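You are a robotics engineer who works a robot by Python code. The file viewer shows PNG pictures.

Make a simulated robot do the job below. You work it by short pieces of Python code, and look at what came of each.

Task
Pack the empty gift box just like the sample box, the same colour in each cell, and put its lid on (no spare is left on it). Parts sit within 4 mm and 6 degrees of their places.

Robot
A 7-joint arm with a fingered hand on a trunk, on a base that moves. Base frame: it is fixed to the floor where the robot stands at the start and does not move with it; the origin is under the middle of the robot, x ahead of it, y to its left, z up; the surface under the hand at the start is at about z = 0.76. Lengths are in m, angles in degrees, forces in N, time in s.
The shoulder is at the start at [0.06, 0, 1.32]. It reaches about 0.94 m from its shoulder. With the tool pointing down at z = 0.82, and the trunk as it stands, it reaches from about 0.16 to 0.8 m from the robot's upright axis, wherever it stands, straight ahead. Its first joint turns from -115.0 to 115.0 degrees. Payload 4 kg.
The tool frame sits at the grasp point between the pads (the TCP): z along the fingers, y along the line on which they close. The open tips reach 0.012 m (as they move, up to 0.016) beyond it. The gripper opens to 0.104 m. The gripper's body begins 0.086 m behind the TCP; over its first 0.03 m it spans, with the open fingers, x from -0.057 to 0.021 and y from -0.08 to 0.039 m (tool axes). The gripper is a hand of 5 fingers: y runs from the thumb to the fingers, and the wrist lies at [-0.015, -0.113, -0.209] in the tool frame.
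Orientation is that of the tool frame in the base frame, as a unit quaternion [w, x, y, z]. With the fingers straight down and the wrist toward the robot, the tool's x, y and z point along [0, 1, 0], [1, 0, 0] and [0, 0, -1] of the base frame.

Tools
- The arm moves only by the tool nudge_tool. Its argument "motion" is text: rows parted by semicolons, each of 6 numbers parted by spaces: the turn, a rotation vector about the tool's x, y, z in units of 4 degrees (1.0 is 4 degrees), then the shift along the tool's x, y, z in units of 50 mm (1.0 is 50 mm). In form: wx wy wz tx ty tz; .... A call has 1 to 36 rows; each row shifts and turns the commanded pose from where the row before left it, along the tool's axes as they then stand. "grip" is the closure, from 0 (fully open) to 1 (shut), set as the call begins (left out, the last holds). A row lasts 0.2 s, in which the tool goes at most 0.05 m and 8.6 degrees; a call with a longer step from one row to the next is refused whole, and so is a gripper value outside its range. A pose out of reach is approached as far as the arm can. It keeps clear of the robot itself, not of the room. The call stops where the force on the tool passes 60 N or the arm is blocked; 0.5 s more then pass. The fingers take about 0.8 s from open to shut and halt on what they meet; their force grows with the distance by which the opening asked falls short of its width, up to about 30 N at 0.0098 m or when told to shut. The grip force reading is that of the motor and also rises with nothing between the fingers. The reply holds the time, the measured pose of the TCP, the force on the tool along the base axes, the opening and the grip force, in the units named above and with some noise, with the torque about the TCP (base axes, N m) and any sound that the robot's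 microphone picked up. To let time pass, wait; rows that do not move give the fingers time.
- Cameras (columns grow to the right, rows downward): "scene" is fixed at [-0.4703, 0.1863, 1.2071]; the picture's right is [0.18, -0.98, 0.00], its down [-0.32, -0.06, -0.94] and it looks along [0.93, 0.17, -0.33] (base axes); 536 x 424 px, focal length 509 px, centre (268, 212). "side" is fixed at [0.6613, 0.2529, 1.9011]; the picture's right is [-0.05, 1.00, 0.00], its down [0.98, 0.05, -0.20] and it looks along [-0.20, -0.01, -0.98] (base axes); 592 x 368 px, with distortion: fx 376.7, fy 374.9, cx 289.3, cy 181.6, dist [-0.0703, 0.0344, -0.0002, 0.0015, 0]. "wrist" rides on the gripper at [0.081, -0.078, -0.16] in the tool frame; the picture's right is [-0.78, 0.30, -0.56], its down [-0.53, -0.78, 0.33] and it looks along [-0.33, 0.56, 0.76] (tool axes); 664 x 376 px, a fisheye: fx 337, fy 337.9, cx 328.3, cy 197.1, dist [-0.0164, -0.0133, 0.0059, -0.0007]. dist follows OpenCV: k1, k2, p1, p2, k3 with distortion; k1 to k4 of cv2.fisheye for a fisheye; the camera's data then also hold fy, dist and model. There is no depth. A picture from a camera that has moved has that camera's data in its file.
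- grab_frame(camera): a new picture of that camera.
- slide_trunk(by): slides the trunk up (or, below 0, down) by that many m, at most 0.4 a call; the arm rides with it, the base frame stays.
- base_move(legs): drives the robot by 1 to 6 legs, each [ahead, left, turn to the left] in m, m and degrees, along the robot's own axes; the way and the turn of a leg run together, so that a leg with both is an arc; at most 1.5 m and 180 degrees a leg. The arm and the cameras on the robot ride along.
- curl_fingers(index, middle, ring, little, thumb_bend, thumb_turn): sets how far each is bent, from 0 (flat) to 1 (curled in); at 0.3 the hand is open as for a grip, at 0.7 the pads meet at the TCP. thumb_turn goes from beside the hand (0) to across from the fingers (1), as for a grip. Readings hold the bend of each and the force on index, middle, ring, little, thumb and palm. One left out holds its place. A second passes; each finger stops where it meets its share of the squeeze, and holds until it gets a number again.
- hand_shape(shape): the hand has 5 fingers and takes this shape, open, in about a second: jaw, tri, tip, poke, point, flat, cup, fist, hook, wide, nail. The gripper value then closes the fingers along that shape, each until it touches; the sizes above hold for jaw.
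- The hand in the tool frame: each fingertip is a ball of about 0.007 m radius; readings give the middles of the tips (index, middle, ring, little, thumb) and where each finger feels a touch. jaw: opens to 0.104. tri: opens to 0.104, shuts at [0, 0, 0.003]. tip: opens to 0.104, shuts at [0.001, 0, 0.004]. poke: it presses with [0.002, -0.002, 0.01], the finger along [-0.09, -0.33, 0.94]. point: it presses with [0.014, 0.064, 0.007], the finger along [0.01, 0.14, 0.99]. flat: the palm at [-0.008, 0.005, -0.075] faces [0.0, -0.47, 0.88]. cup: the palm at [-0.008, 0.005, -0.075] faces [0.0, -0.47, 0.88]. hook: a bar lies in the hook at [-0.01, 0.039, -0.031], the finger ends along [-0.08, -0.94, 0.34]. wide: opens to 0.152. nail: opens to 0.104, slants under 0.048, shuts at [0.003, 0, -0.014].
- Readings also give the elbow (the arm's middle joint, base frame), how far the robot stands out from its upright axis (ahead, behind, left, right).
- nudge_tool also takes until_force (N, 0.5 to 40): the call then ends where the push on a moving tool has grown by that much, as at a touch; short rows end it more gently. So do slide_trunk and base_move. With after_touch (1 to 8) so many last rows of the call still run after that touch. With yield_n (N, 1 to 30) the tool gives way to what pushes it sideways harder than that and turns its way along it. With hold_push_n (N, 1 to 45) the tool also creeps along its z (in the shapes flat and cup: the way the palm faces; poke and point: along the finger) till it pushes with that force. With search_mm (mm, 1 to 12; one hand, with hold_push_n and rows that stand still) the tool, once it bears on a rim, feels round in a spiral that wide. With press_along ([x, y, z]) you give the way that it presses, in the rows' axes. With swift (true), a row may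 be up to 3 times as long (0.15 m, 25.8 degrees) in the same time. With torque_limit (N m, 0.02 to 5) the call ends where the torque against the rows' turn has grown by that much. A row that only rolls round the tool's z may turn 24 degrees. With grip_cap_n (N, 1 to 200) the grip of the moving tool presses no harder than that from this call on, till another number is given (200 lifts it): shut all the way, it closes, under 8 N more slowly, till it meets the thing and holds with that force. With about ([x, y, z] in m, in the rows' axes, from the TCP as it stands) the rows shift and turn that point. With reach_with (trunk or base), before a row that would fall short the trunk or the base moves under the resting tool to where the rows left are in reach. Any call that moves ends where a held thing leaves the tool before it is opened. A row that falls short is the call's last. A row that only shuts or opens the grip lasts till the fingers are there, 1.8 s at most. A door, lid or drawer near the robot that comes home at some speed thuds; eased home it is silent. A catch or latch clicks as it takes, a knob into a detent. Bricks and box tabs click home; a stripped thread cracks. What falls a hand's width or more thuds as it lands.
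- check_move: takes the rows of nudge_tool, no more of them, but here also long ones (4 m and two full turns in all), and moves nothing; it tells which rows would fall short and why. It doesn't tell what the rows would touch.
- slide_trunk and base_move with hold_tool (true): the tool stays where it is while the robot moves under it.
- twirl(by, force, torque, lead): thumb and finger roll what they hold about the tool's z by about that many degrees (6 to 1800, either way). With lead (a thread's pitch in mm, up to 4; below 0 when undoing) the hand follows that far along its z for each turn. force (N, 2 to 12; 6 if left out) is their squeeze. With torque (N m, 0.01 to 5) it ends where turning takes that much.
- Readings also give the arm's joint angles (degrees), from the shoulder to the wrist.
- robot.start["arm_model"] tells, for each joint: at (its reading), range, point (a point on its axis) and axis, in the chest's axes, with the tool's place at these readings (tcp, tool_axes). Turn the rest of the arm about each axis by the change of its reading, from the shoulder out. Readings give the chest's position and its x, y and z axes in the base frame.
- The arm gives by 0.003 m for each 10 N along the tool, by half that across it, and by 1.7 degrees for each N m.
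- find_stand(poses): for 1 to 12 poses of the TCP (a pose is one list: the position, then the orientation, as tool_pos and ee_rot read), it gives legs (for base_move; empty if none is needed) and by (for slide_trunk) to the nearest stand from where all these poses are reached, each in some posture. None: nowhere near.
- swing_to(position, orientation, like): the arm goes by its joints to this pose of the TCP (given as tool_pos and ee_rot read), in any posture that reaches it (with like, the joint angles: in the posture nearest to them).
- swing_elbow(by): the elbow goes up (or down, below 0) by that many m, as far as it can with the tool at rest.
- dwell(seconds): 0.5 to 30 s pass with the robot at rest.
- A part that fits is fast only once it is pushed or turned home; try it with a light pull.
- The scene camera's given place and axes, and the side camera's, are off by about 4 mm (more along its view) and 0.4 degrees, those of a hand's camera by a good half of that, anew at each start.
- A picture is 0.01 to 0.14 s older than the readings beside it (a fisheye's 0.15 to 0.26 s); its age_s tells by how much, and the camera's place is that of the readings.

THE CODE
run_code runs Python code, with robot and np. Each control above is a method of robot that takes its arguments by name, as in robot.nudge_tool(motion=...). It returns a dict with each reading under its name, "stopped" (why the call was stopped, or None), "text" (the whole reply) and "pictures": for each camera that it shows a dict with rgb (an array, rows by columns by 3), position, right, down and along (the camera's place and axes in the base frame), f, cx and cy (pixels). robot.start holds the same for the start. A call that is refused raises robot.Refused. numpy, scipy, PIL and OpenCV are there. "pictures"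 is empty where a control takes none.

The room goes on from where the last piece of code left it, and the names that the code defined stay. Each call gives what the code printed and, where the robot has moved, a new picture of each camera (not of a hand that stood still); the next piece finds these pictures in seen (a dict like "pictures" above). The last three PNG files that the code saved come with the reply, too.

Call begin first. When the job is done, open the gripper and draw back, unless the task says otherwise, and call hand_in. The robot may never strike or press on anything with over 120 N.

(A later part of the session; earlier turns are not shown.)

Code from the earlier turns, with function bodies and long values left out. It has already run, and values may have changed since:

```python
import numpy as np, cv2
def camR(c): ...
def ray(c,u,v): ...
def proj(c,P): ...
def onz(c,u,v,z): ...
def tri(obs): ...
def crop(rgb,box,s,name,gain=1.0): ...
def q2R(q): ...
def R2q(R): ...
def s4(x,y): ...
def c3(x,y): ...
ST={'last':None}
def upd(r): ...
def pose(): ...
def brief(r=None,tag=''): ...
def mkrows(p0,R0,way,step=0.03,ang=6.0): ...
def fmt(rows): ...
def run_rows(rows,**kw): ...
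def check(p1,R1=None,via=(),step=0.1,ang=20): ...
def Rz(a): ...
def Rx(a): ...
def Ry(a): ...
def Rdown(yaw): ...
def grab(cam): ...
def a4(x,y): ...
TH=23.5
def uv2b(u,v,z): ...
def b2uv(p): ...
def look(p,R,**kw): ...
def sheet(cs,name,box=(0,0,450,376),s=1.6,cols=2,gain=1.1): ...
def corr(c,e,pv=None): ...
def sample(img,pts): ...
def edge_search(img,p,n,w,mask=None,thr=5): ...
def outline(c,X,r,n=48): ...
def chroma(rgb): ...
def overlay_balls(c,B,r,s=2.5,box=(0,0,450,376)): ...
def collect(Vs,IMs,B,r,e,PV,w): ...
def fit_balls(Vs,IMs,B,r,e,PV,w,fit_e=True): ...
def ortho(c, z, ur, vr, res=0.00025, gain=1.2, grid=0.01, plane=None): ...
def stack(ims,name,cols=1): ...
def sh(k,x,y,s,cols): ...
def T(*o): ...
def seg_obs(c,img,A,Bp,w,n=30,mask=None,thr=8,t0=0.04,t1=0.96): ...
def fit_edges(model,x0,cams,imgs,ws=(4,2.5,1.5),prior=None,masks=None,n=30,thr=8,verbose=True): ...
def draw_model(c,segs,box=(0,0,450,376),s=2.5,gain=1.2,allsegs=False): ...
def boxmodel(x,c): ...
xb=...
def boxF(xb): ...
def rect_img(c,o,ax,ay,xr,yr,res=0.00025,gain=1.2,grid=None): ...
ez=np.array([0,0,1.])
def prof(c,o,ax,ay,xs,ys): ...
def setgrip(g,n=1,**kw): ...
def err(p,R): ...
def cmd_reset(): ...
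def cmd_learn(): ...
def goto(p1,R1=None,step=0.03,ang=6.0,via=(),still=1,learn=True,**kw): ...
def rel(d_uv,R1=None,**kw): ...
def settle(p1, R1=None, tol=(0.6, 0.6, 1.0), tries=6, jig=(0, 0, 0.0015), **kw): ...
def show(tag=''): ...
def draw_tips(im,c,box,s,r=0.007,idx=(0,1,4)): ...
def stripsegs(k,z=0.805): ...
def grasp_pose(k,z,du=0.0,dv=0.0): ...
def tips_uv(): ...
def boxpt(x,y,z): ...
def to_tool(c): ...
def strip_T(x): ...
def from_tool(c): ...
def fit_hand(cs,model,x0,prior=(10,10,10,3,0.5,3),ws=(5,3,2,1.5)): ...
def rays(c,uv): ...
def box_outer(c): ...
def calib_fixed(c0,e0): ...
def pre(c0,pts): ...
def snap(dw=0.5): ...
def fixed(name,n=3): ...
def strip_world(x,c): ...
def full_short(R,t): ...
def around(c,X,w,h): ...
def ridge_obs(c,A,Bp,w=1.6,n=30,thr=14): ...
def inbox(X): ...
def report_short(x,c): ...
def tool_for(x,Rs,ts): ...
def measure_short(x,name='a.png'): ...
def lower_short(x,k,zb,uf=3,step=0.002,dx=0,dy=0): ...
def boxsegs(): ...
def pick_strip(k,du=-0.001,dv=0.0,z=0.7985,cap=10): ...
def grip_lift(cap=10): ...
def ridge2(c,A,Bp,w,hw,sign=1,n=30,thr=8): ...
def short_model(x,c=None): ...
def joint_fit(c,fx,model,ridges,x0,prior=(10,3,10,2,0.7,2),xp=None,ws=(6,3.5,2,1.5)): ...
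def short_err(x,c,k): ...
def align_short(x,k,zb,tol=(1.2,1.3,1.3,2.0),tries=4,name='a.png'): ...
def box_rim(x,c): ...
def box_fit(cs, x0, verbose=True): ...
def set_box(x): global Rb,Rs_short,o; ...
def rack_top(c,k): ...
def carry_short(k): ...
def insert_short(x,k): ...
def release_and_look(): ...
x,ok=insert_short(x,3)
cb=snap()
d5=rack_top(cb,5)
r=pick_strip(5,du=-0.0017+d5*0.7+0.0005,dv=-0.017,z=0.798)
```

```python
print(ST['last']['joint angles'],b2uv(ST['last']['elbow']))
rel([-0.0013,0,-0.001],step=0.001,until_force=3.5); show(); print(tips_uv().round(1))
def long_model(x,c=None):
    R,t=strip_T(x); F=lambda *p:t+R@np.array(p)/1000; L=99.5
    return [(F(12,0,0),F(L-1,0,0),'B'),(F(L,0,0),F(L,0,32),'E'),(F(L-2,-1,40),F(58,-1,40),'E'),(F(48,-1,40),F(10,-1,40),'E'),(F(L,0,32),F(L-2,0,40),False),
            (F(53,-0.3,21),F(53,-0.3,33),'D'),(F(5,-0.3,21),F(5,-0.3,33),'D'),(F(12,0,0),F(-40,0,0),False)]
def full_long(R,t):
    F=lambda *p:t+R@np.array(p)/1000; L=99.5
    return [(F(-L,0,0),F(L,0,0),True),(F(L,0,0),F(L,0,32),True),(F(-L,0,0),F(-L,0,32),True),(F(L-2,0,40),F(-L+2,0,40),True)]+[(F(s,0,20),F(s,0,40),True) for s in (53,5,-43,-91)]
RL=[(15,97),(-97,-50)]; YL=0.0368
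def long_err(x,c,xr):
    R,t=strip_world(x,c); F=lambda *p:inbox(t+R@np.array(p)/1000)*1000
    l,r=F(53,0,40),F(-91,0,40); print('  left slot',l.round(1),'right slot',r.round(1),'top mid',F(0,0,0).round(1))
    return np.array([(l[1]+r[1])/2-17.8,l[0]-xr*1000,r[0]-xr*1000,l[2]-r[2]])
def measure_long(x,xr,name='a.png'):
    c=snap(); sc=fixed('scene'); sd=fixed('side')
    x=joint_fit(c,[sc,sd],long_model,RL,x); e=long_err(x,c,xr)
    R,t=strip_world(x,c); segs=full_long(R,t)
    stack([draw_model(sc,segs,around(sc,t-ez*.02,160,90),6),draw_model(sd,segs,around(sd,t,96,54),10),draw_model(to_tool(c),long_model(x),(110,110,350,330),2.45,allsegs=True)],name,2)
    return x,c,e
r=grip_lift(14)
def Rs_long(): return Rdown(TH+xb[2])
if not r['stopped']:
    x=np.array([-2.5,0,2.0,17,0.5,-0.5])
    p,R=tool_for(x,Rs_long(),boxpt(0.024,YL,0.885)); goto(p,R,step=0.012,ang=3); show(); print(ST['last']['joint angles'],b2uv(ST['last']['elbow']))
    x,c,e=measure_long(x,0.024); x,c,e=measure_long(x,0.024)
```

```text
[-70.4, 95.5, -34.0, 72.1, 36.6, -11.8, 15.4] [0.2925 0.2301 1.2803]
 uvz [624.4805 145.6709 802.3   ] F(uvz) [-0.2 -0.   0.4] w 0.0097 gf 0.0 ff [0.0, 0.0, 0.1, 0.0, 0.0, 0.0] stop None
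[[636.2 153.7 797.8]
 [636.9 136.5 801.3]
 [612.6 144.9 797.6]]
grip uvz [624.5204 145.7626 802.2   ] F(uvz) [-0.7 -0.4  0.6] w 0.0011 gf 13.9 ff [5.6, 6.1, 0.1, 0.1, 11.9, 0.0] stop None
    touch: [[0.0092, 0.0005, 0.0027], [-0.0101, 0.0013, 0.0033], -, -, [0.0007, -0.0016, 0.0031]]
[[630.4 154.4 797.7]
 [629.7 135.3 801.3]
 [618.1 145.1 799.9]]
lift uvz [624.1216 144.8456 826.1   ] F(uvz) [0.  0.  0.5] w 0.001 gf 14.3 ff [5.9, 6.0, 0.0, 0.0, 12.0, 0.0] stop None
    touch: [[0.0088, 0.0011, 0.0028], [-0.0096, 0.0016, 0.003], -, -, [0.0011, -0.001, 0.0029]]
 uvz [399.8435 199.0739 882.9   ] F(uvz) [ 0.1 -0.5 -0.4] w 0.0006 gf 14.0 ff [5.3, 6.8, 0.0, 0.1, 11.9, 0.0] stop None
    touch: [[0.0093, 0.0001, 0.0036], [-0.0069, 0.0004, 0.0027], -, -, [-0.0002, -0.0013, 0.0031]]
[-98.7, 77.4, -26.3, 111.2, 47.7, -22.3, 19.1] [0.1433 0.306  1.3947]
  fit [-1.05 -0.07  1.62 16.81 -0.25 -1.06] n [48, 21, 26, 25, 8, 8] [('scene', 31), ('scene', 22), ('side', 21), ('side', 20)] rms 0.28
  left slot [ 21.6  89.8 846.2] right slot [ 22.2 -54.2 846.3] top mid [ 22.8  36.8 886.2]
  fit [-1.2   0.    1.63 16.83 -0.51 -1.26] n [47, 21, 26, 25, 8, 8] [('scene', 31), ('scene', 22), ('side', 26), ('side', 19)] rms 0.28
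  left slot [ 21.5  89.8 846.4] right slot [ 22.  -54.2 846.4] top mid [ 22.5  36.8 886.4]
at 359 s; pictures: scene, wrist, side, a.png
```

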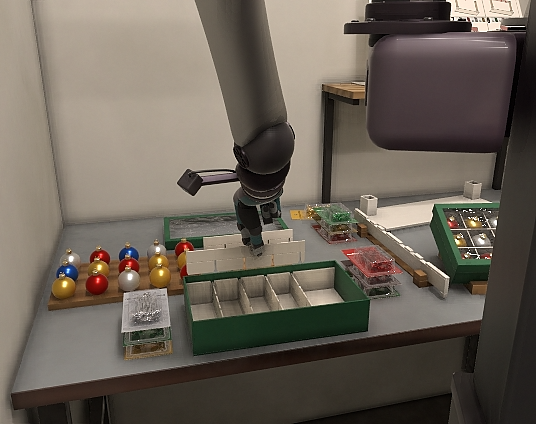

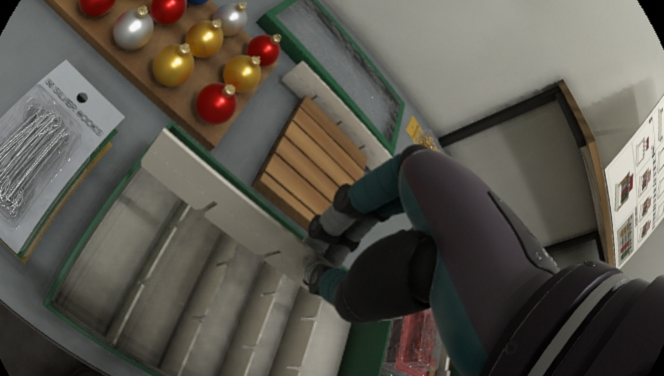

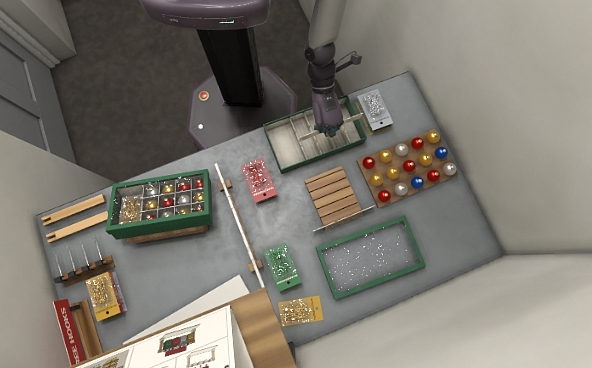

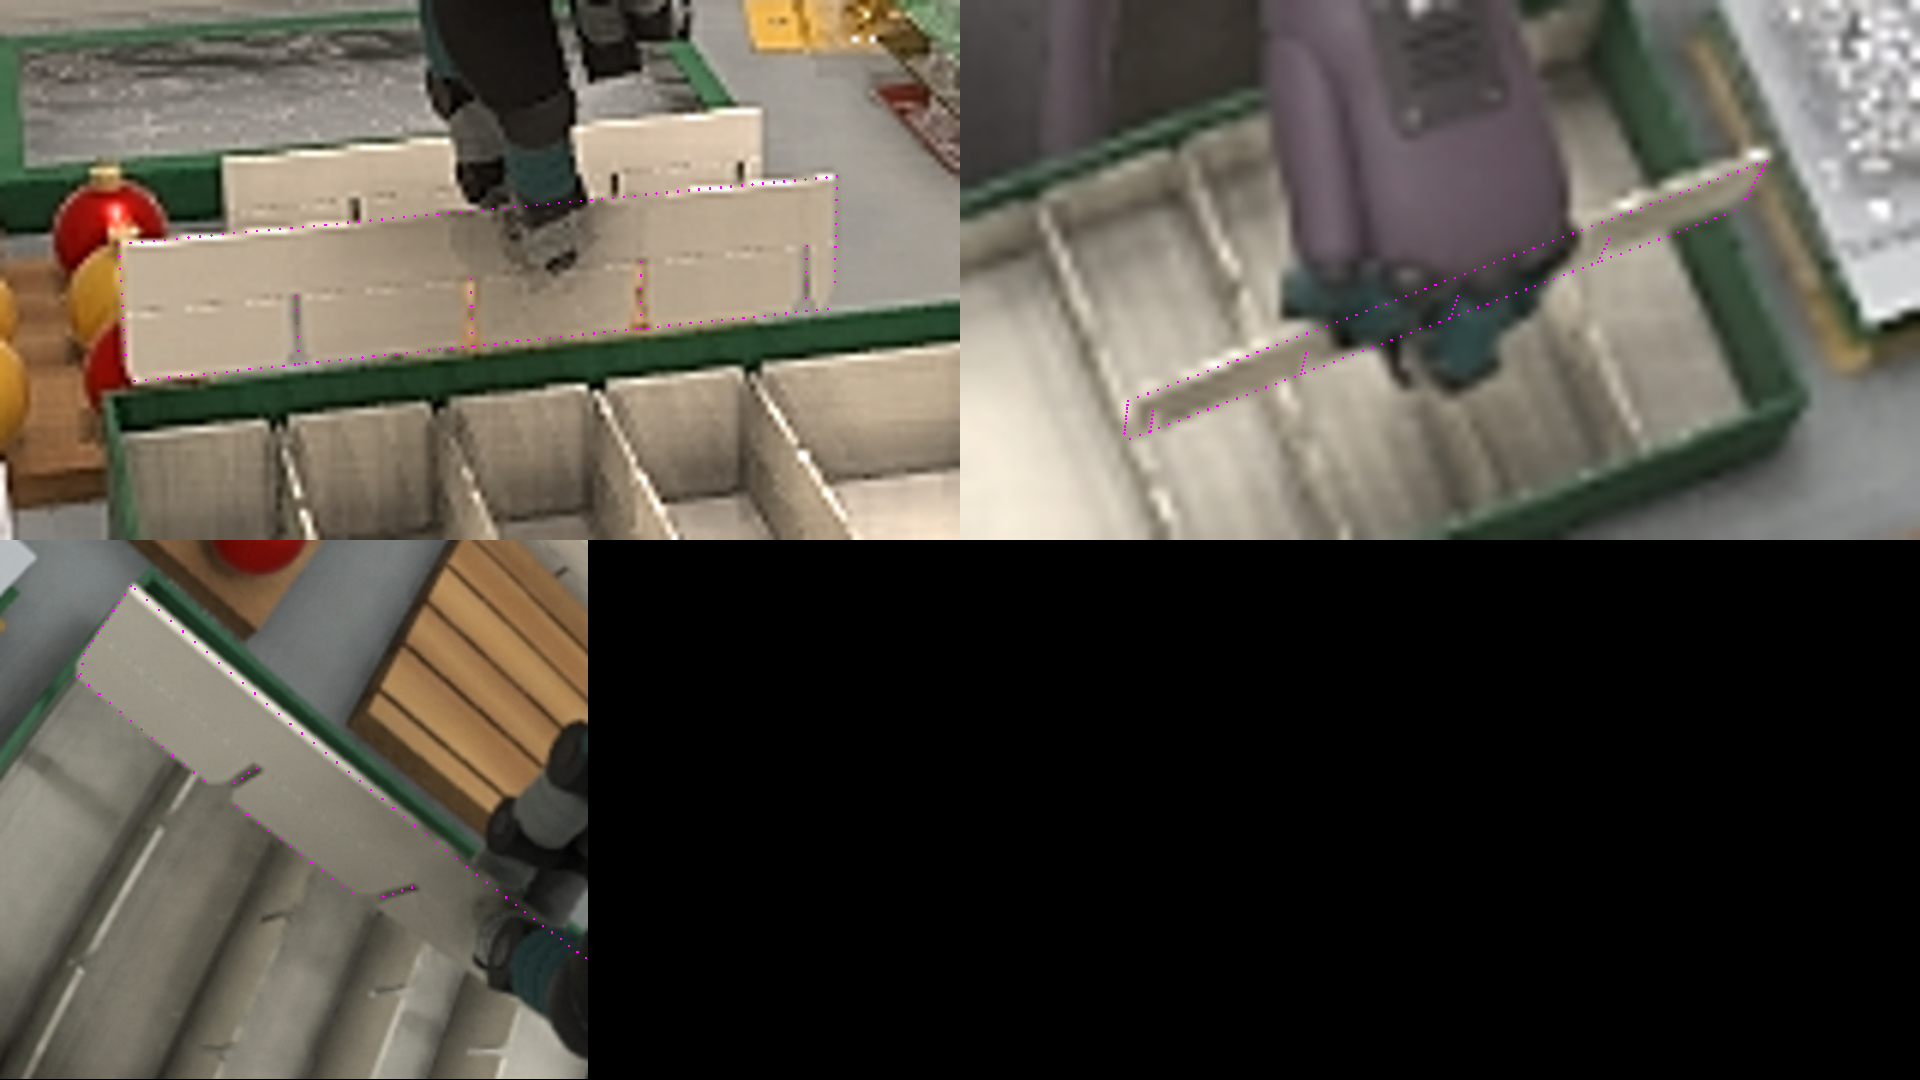

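```python
upd(robot.swing_elbow(by=0.15)); print(ST['last']['joint angles'],b2uv(ST['last']['elbow'])); cmd_learn()
x,c,e=measure_long(x,0.024)
def lower_long(x,xr,zb,uf=4,step=0.002):
    p,R=tool_for(x,Rs_long(),boxpt(xr,YL,zb+0.04)); r=goto(p,R,step=step,ang=0.6,until_force=uf,still=1); show('zb %.3f'%zb); return r
def align_long(x,xr,zb,tol=(1.2,1.4,1.4,2.5),tries=4):
    for i in range(tries):
        r=lower_long(x,xr,zb); x,c,e=measure_long(x,xr)
        if r['stopped']: return x,False
        if np.all(np.abs(e)<=tol): return x,True
    return x,False
x,ok=align_long(x,0.024,0.822,tol=(1.3,2.5,2.5,3))
if ok: x,ok=align_long(x,0.024,0.806)
print(ok)
```

```text
[-76.8, 70.9, -5.1, 111.5, 55.7, -39.8, -7.7] [0.2572 0.2424 1.4281]
  fit [-2.86 -0.43  3.38 17.26 -0.64 -1.85] n [51, 21, 26, 24, 8, 8] [('scene', 23), ('scene', 20), ('side', 27), ('side', 18)] rms 0.26
  left slot [ 24.2  89.9 846.7] right slot [ 20.4 -54.1 847.7] top mid [ 22.5  37.2 887. ]
zb 0.822 uvz [400.4296 198.1648 858.9   ] F(uvz) [-0.7  0.4  0.2] w 0.0005 gf 13.9 ff [6.0, 5.6, 0.0, 0.0, 11.6, 0.0] stop None
    touch: [[0.0092, 0.0005, 0.0033], [-0.0091, -0.001, 0.0032], -, -, [-0.0013, -0.0011, 0.0033]]
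  fit [-2.25 -0.91  7.18 16.35  0.38 -1.97] n [48, 21, 24, 25, 8, 7] [('scene', 38), ('scene', 23), ('side', 27), ('side', 21)] rms 0.24
  left slot [ 27.2  88.3 822.2] right slot [ 17.6 -55.4 823.6] top mid [ 24.1  35.7 862.7]
zb 0.822 uvz [401.881  199.4965 857.7   ] F(uvz) [ 0.7 -0.6  0.7] w 0.0 gf 13.7 ff [5.3, 6.8, 0.0, 0.0, 12.0, 0.1] stop None
    touch: [[0.0083, 0.0006, 0.0029], [-0.0089, 0.0002, 0.0027], -, -, [-0.0005, -0.0023, 0.0033]]
  fit [-2.36 -1.58  5.79 16.45  0.5  -1.49] n [45, 21, 18, 25, 7, 7] [('scene', 33), ('scene', 21), ('side', 27), ('side', 23)] rms 0.23
  left slot [ 23.1  89.9 821.2] right slot [ 26.  -54.1 822.9] top mid [ 23.8  37.3 861.8]
zb 0.806 uvz [400.8444 199.6202 841.4   ] F(uvz) [ 0.5  0.8 -0.7] w 0.0 gf 13.7 ff [5.2, 6.8, 0.0, 0.0, 12.0, 0.1] stop None
    touch: [[0.008, 0.0007, 0.0029], [-0.0084, 0.0005, 0.0026], -, -, [-0.0015, -0.0021, 0.0032]]
  fit [-2.27 -1.58  5.38 16.49  0.34 -1.87] n [45, 21, 16, 25, 7, 7] [('scene', 34), ('scene', 23), ('side', 27), ('side', 21)] rms 0.21
  left slot [ 23.2  89.9 806.3] right slot [ 24.6 -54.  806.7] top mid [ 23.8  37.1 846.5]
True
at 369 s; pictures: scene, wrist, side, a.png
```

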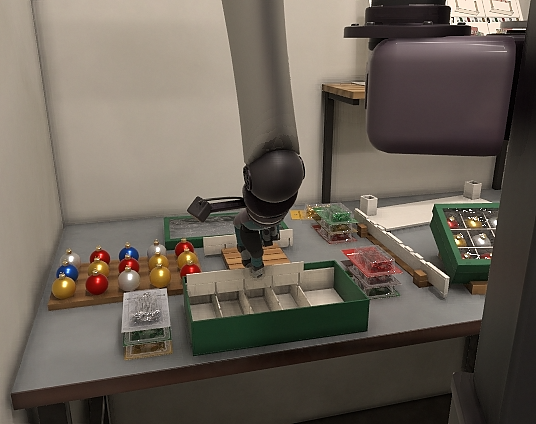

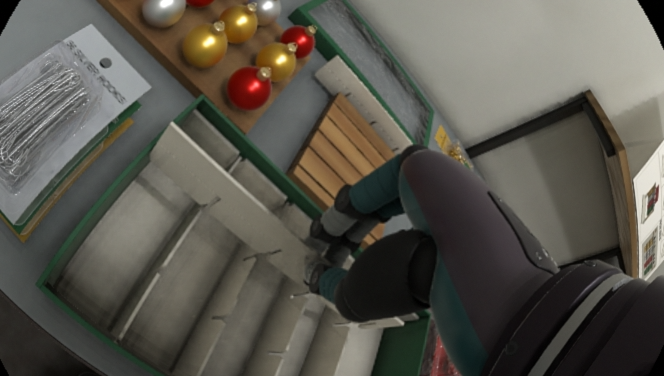

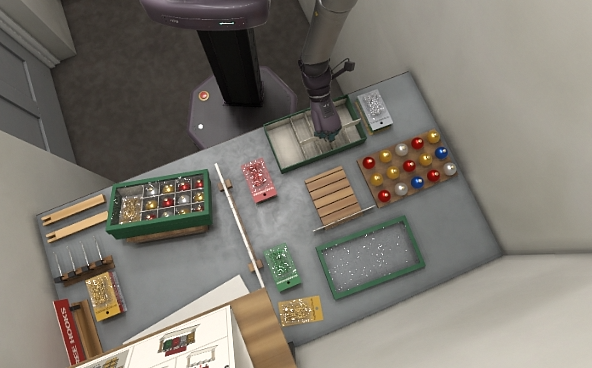

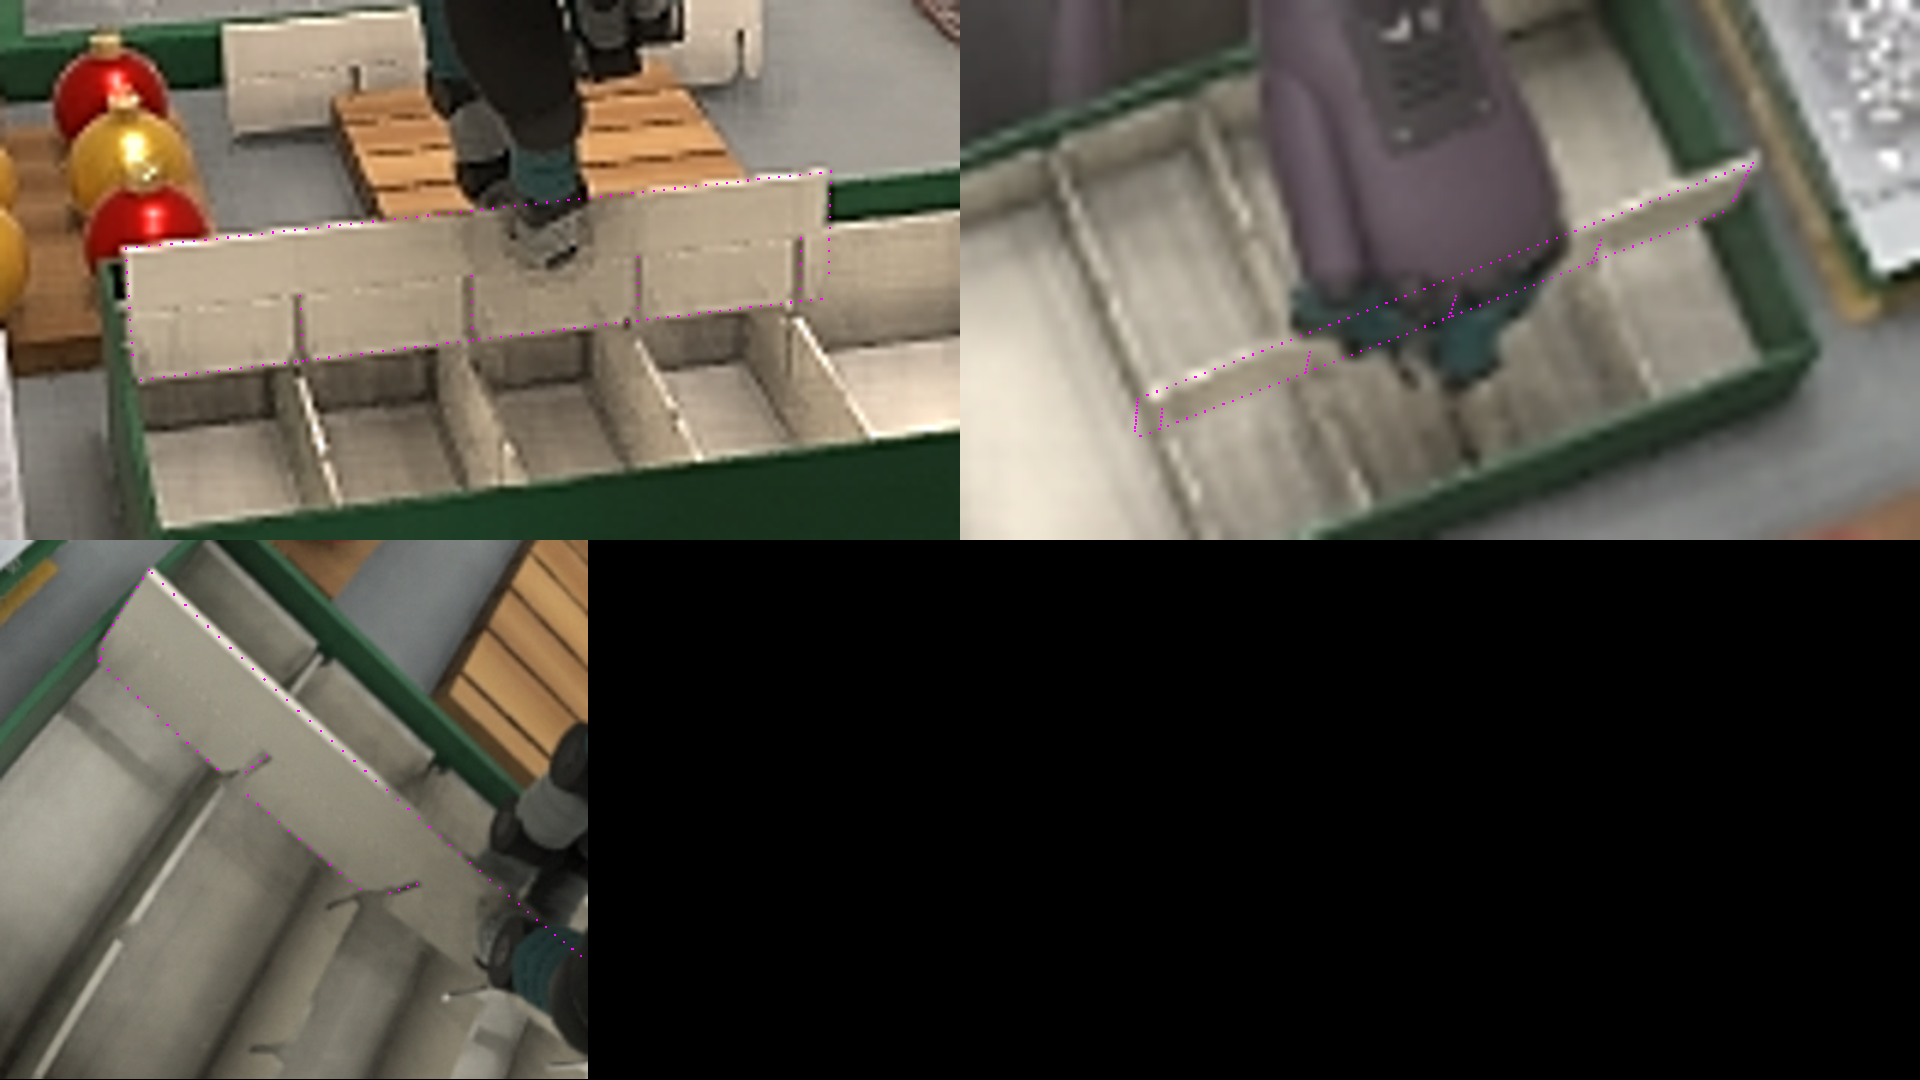

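```python
x,ok=align_long(x,0.024,0.787,tries=3); print(ok)
if ok:
    r=lower_long(x,0.024,0.775); x2,c,e=measure_long(x,0.024,'b.png'); print(x2-x); x=x2
```

```text
zb 0.787 uvz [401.7694 198.2366 823.3   ] F(uvz) [-0.2 -0.2 -0.2] w 0.0 gf 13.1 ff [5.3, 6.8, 0.1, 0.0, 12.0, 0.0] stop None
    touch: [[0.0087, 0.0009, 0.0031], [-0.0084, -0.001, 0.0032], -, -, [0.0001, -0.0015, 0.0036]]
  fit [-2.29 -0.55  4.78 16.67  0.22 -2.07] n [44, 21, 25, 21, 2, 8] [('scene', 32), ('scene', 15), ('side', 23), ('side', 20)] rms 0.28
  left slot [ 22.9  90.8 788.3] right slot [ 24.4 -53.2 786. ] top mid [ 23.7  37.2 827.5]
True
zb 0.775 uvz [401.5421 199.971  811.7   ] F(uvz) [-0.3 -0.2  0. ] w 0.0006 gf 14.2 ff [5.3, 6.5, 0.0, 0.0, 11.8, 0.0] stop None
    touch: [[0.009, 0.0006, 0.0021], [-0.0078, -0.0004, 0.003], -, -, [0.0007, -0.0013, 0.0022]]
  fit [-2.31 -1.12  5.59 17.05  0.98 -1.31] n [46, 21, 26, 24, 6, 8] [('scene', 38), ('scene', 23), ('side', 24), ('side', 20)] rms 0.20
  left slot [ 25.1  91.  774.7] right slot [ 23.4 -53.  775.8] top mid [ 24.4  38.3 815.1]
[-0.0152 -0.5696  0.8149  0.3845  0.7631  0.7602]
at 375 s; pictures: scene, wrist, side, a.png, b.png
```

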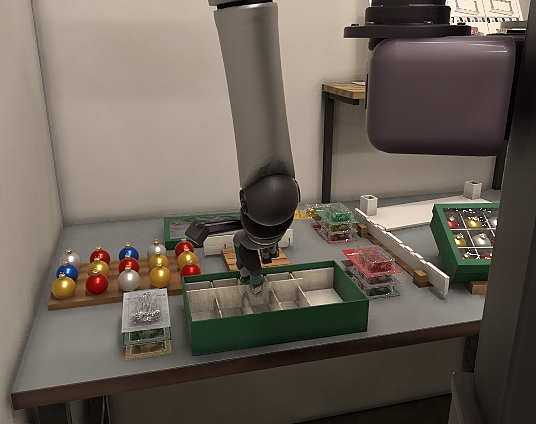

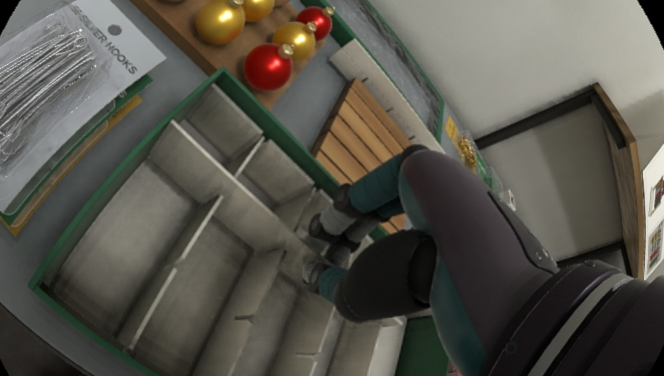

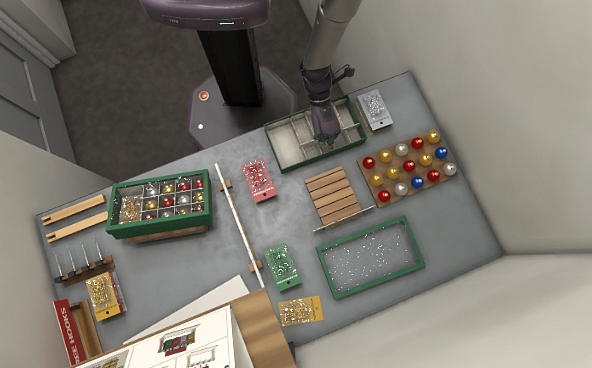

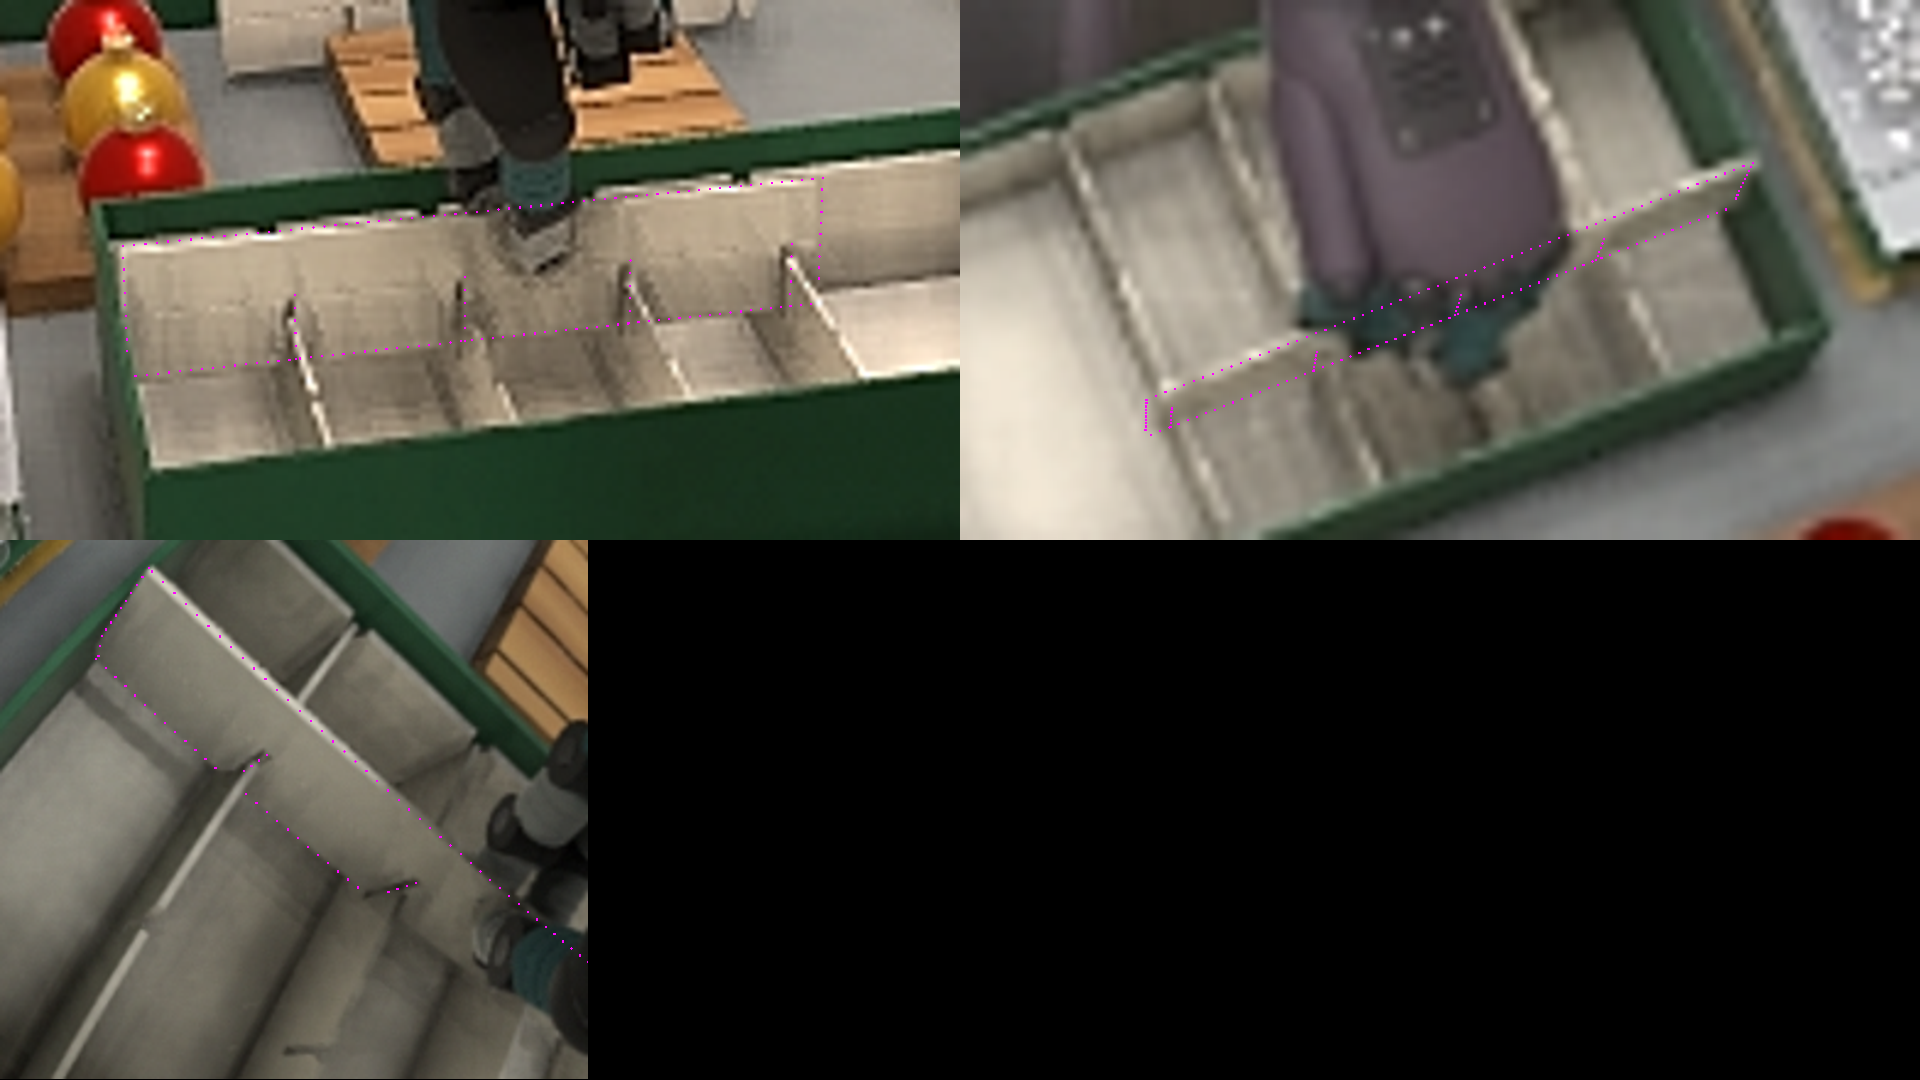

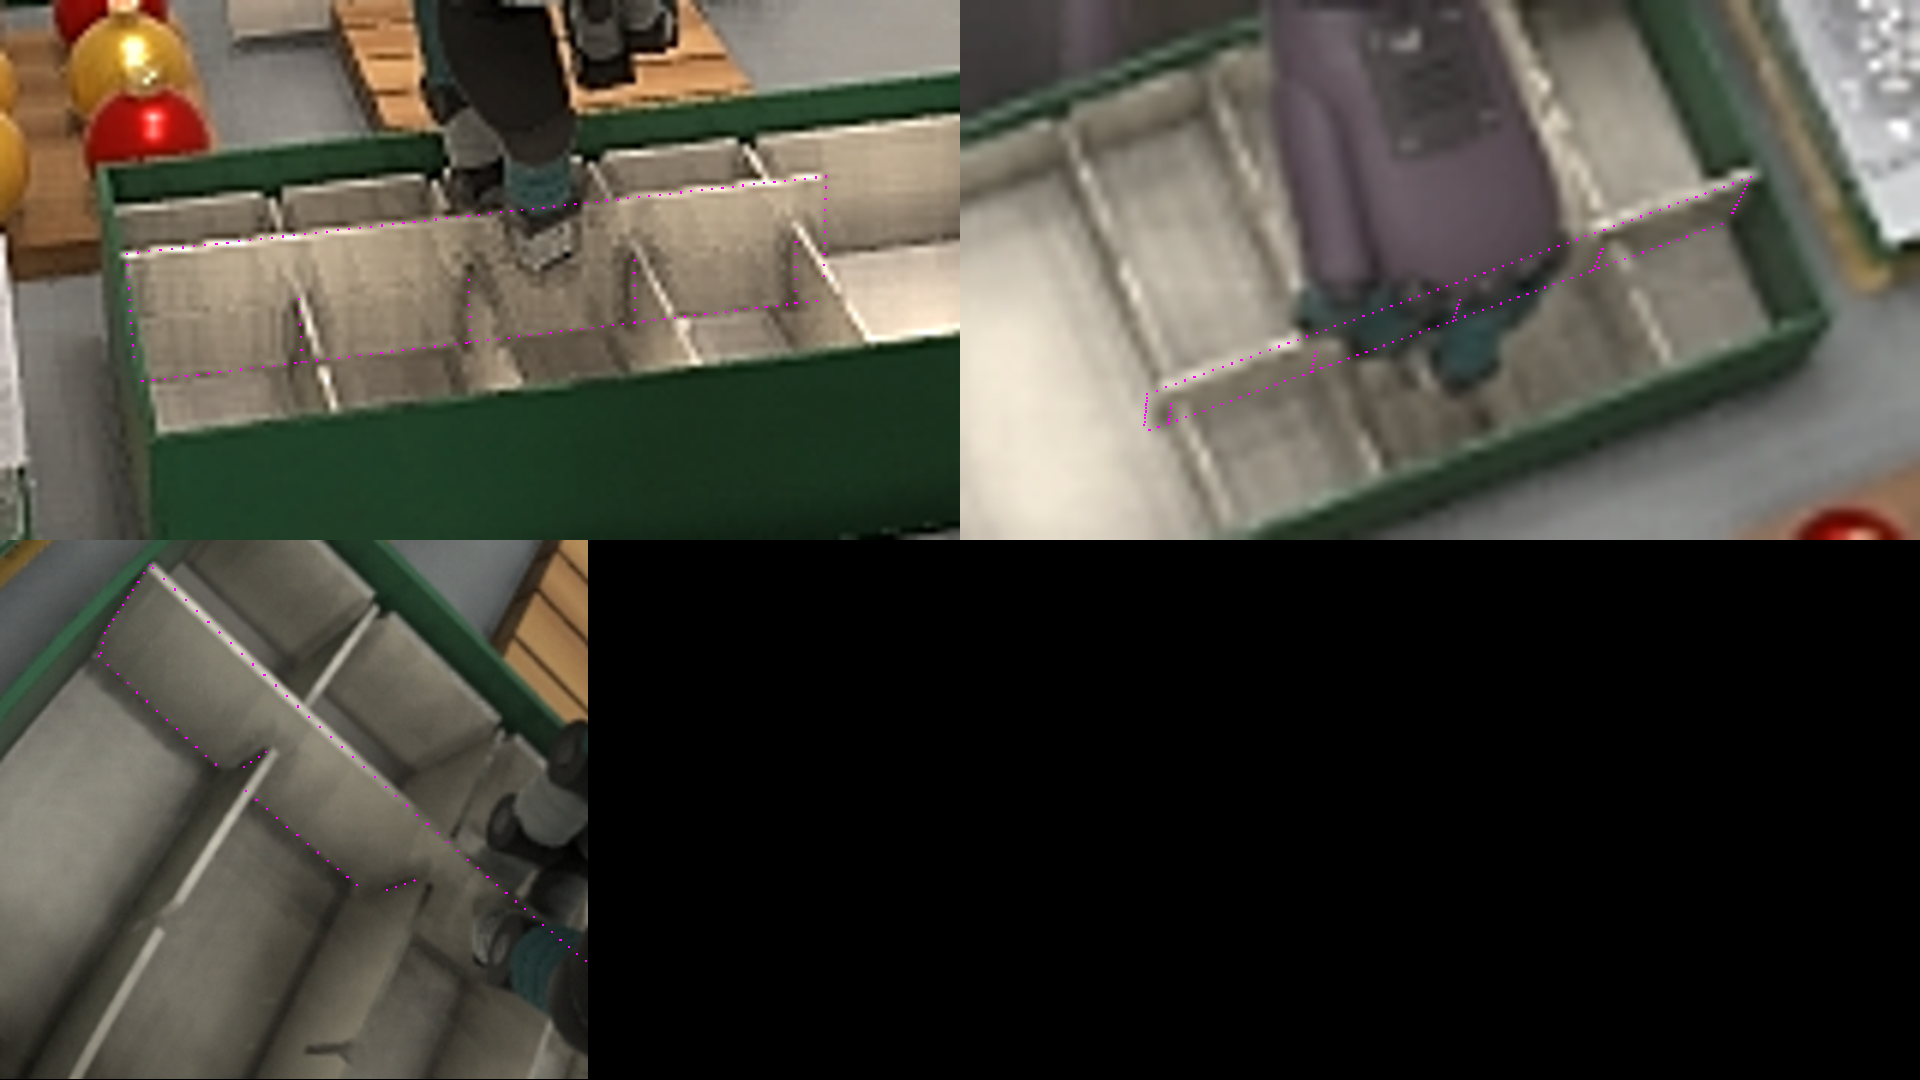

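```python
r=rel([0,0,-0.0135],step=0.002,until_force=4); show()
x,c,e=measure_long(x,0.024,'b.png')
```

```text
uvz [400.3938 198.8347 798.3   ] F(uvz) [-0.   0.9  2.6] w 0.0002 gf 14.1 ff [4.9, 6.9, 0.1, 0.0, 11.8, 0.0] stop None
    touch: [[0.0093, 0.0009, 0.0027], [-0.008, 0.0003, 0.0028], -, -, [-0.0001, -0.0013, 0.0026]]
  fit [-2.05 -1.23  5.61 17.29  1.07 -1.83] n [47, 21, 26, 17, 7, 0] [('scene', 34), ('scene', 22), ('side', 15), ('side', 20)] rms 0.19
  left slot [ 24.   90.6 762.1] right slot [ 22.2 -53.4 763.2] top mid [ 23.4  37.9 802.5]
at 377 s; pictures: scene, wrist, side, b.png
```

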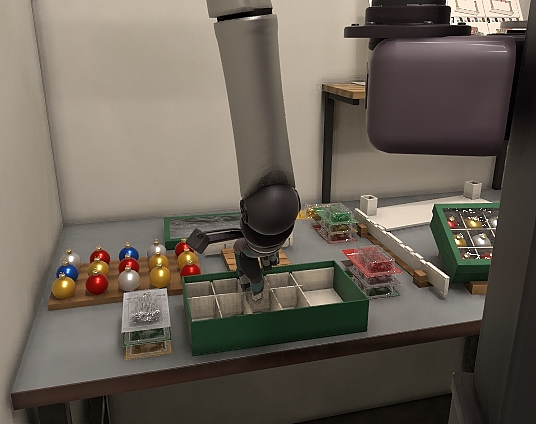

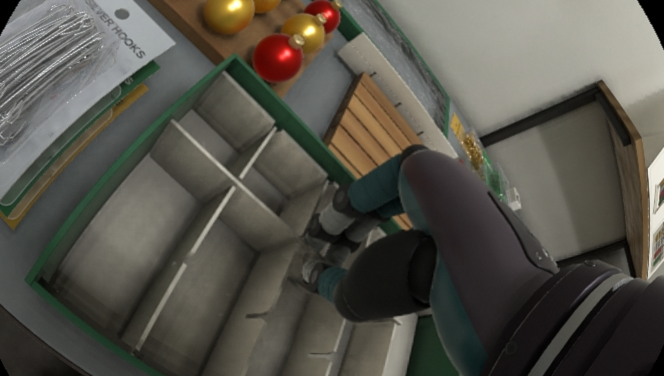

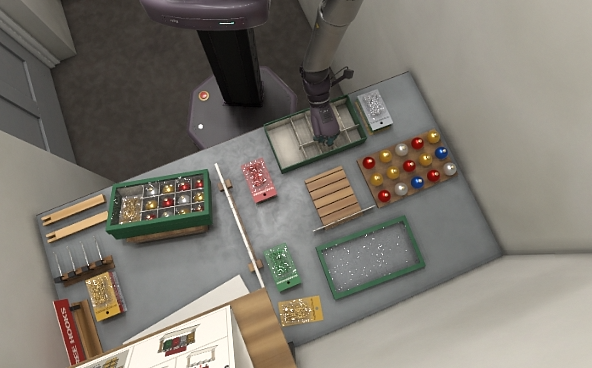

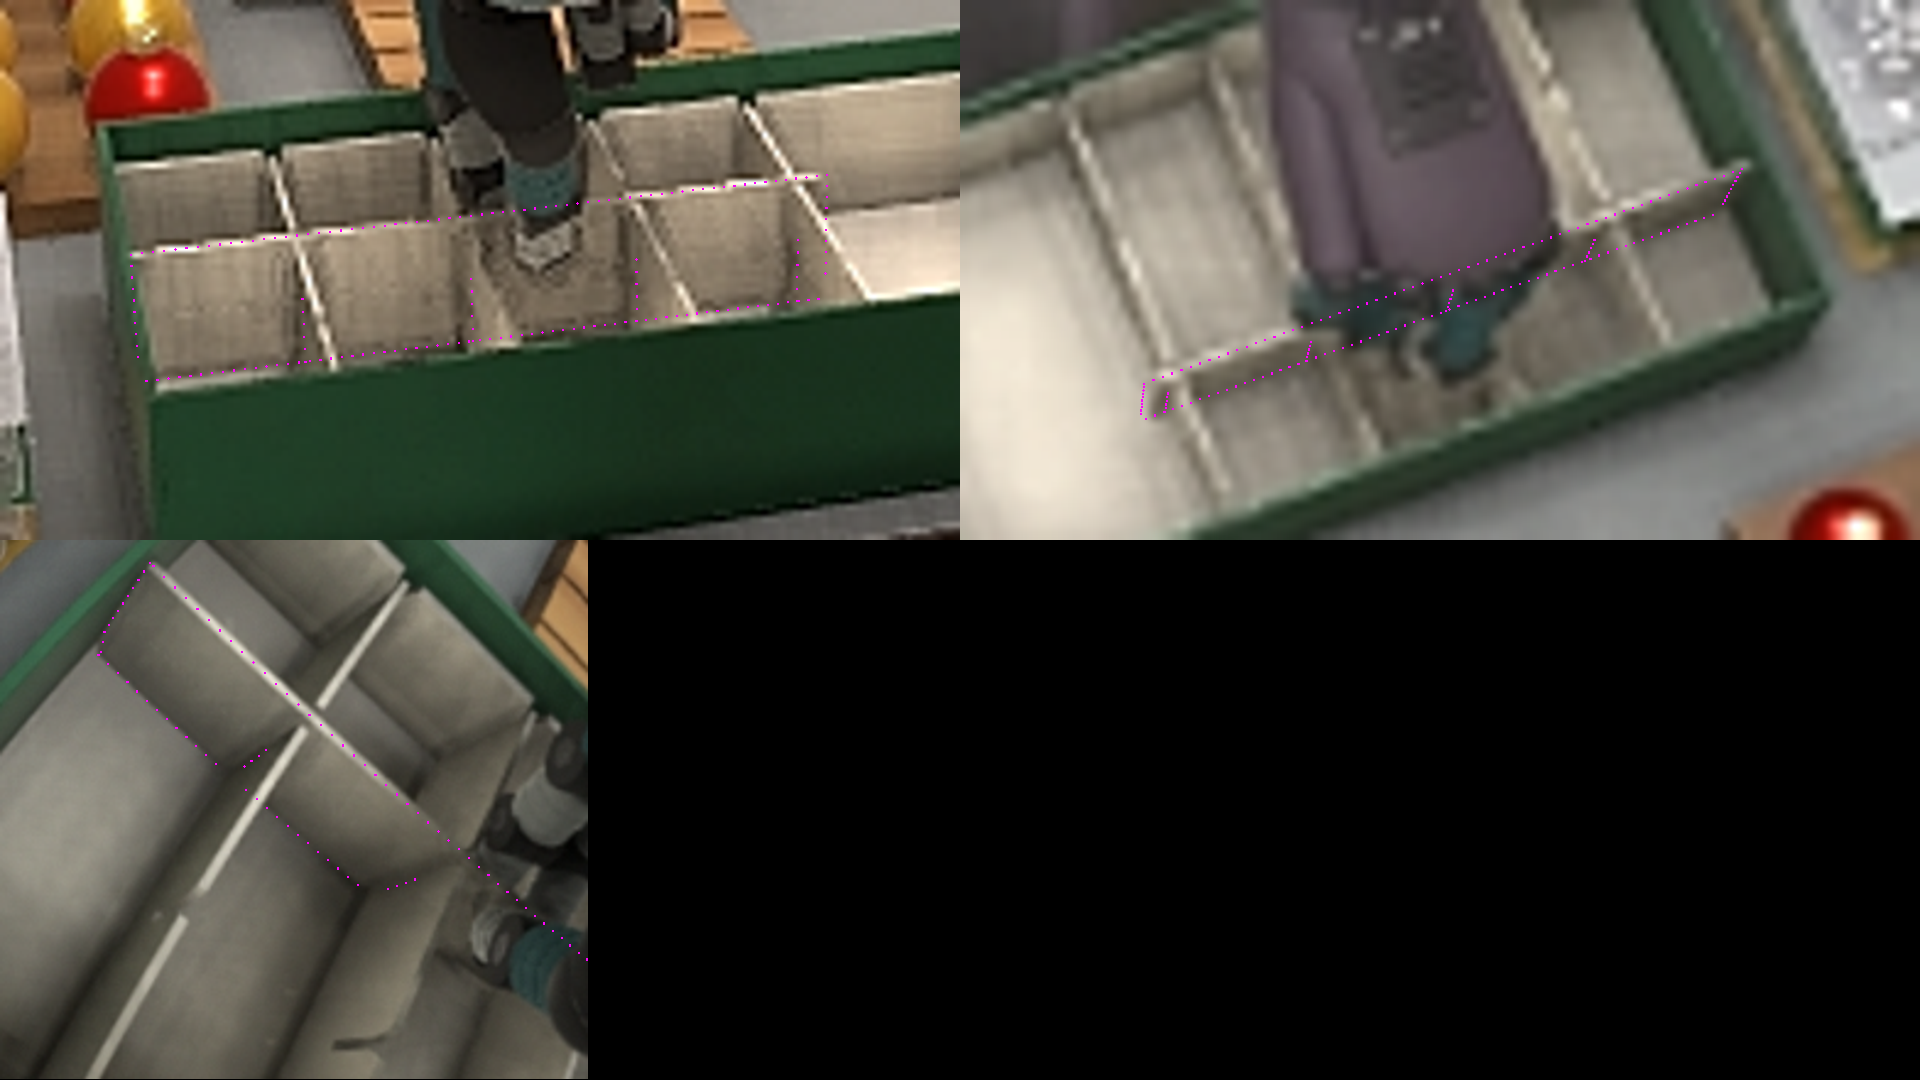

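```python
ca=release_and_look()
print(ST['last']['joint angles'],b2uv(ST['last']['elbow']))
goto(uv2b(0.63,0.09,0.88),Rdown(TH),step=0.025); 
upd(robot.swing_elbow(by=0.1)); cmd_learn(); print(ST['last']['joint angles'],b2uv(ST['last']['elbow']))
cb=snap(); d6=rack_top(cb,6); print(d6)
p,R=grasp_pose(6,0.795,0,-0.017); t=check(p,R,step=0.03); print(t)
if t.startswith('every'):
    r=pick_strip(6,du=-0.0003+d6*0.7+0.0005,dv=-0.017,z=0.7965); print(ST['last']['joint angles'],b2uv(ST['last']['elbow']))
```

```text
uvz [401.275  199.1058 826.9   ] F(uvz) [0.1 0.4 0.4] w 0.0106 gf 0.1 ff [0.0, 0.0, 0.0, 0.1, 0.0, 0.1] stop None
  box u 376.6 v 180.6 yaw 0.53 [22, 23, 23] rms 0.35
  box u 376.3 v 179.6 yaw 1.00 [36, 33, 30, 31] rms 0.29
[0.3765 0.1803 0.5151]
[-42.9, 68.5, -9.2, 112.5, -49.8, -43.8, 7.6] [0.3623 0.0834 1.4475]
[-44.2, 74.9, -11.6, 83.7, 6.0, -13.4, 15.1] [0.3699 0.0977 1.4106]
0.0032754520746682836
every row is in reach
fingertips at the last pose, as now bent (base frame): [[0.548, 0.405, 0.797], [0.555, 0.391, 0.801], [0.533, 0.374, 0.858], [0.535, 0.364, 0.866], [0.528, 0.388, 0.796]]
opening 0.0084
down uvz [653.452  146.5952 800.5   ] F(uvz) [-0.4  0.3  0.3] w 0.008 gf 0.0 ff [0.1, 0.0, 0.0, 0.1, 0.0, 0.1] stop None
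[[664.7 153.8 796.9]
 [666.6 137.2 799.1]
 [641.5 146.7 795.8]]
[-69.2, 99.0, -38.6, 64.8, 34.6, -6.3, 20.3] [0.2974 0.2193 1.2613]
at 395 s; pictures: scene, wrist, side, a.png
```

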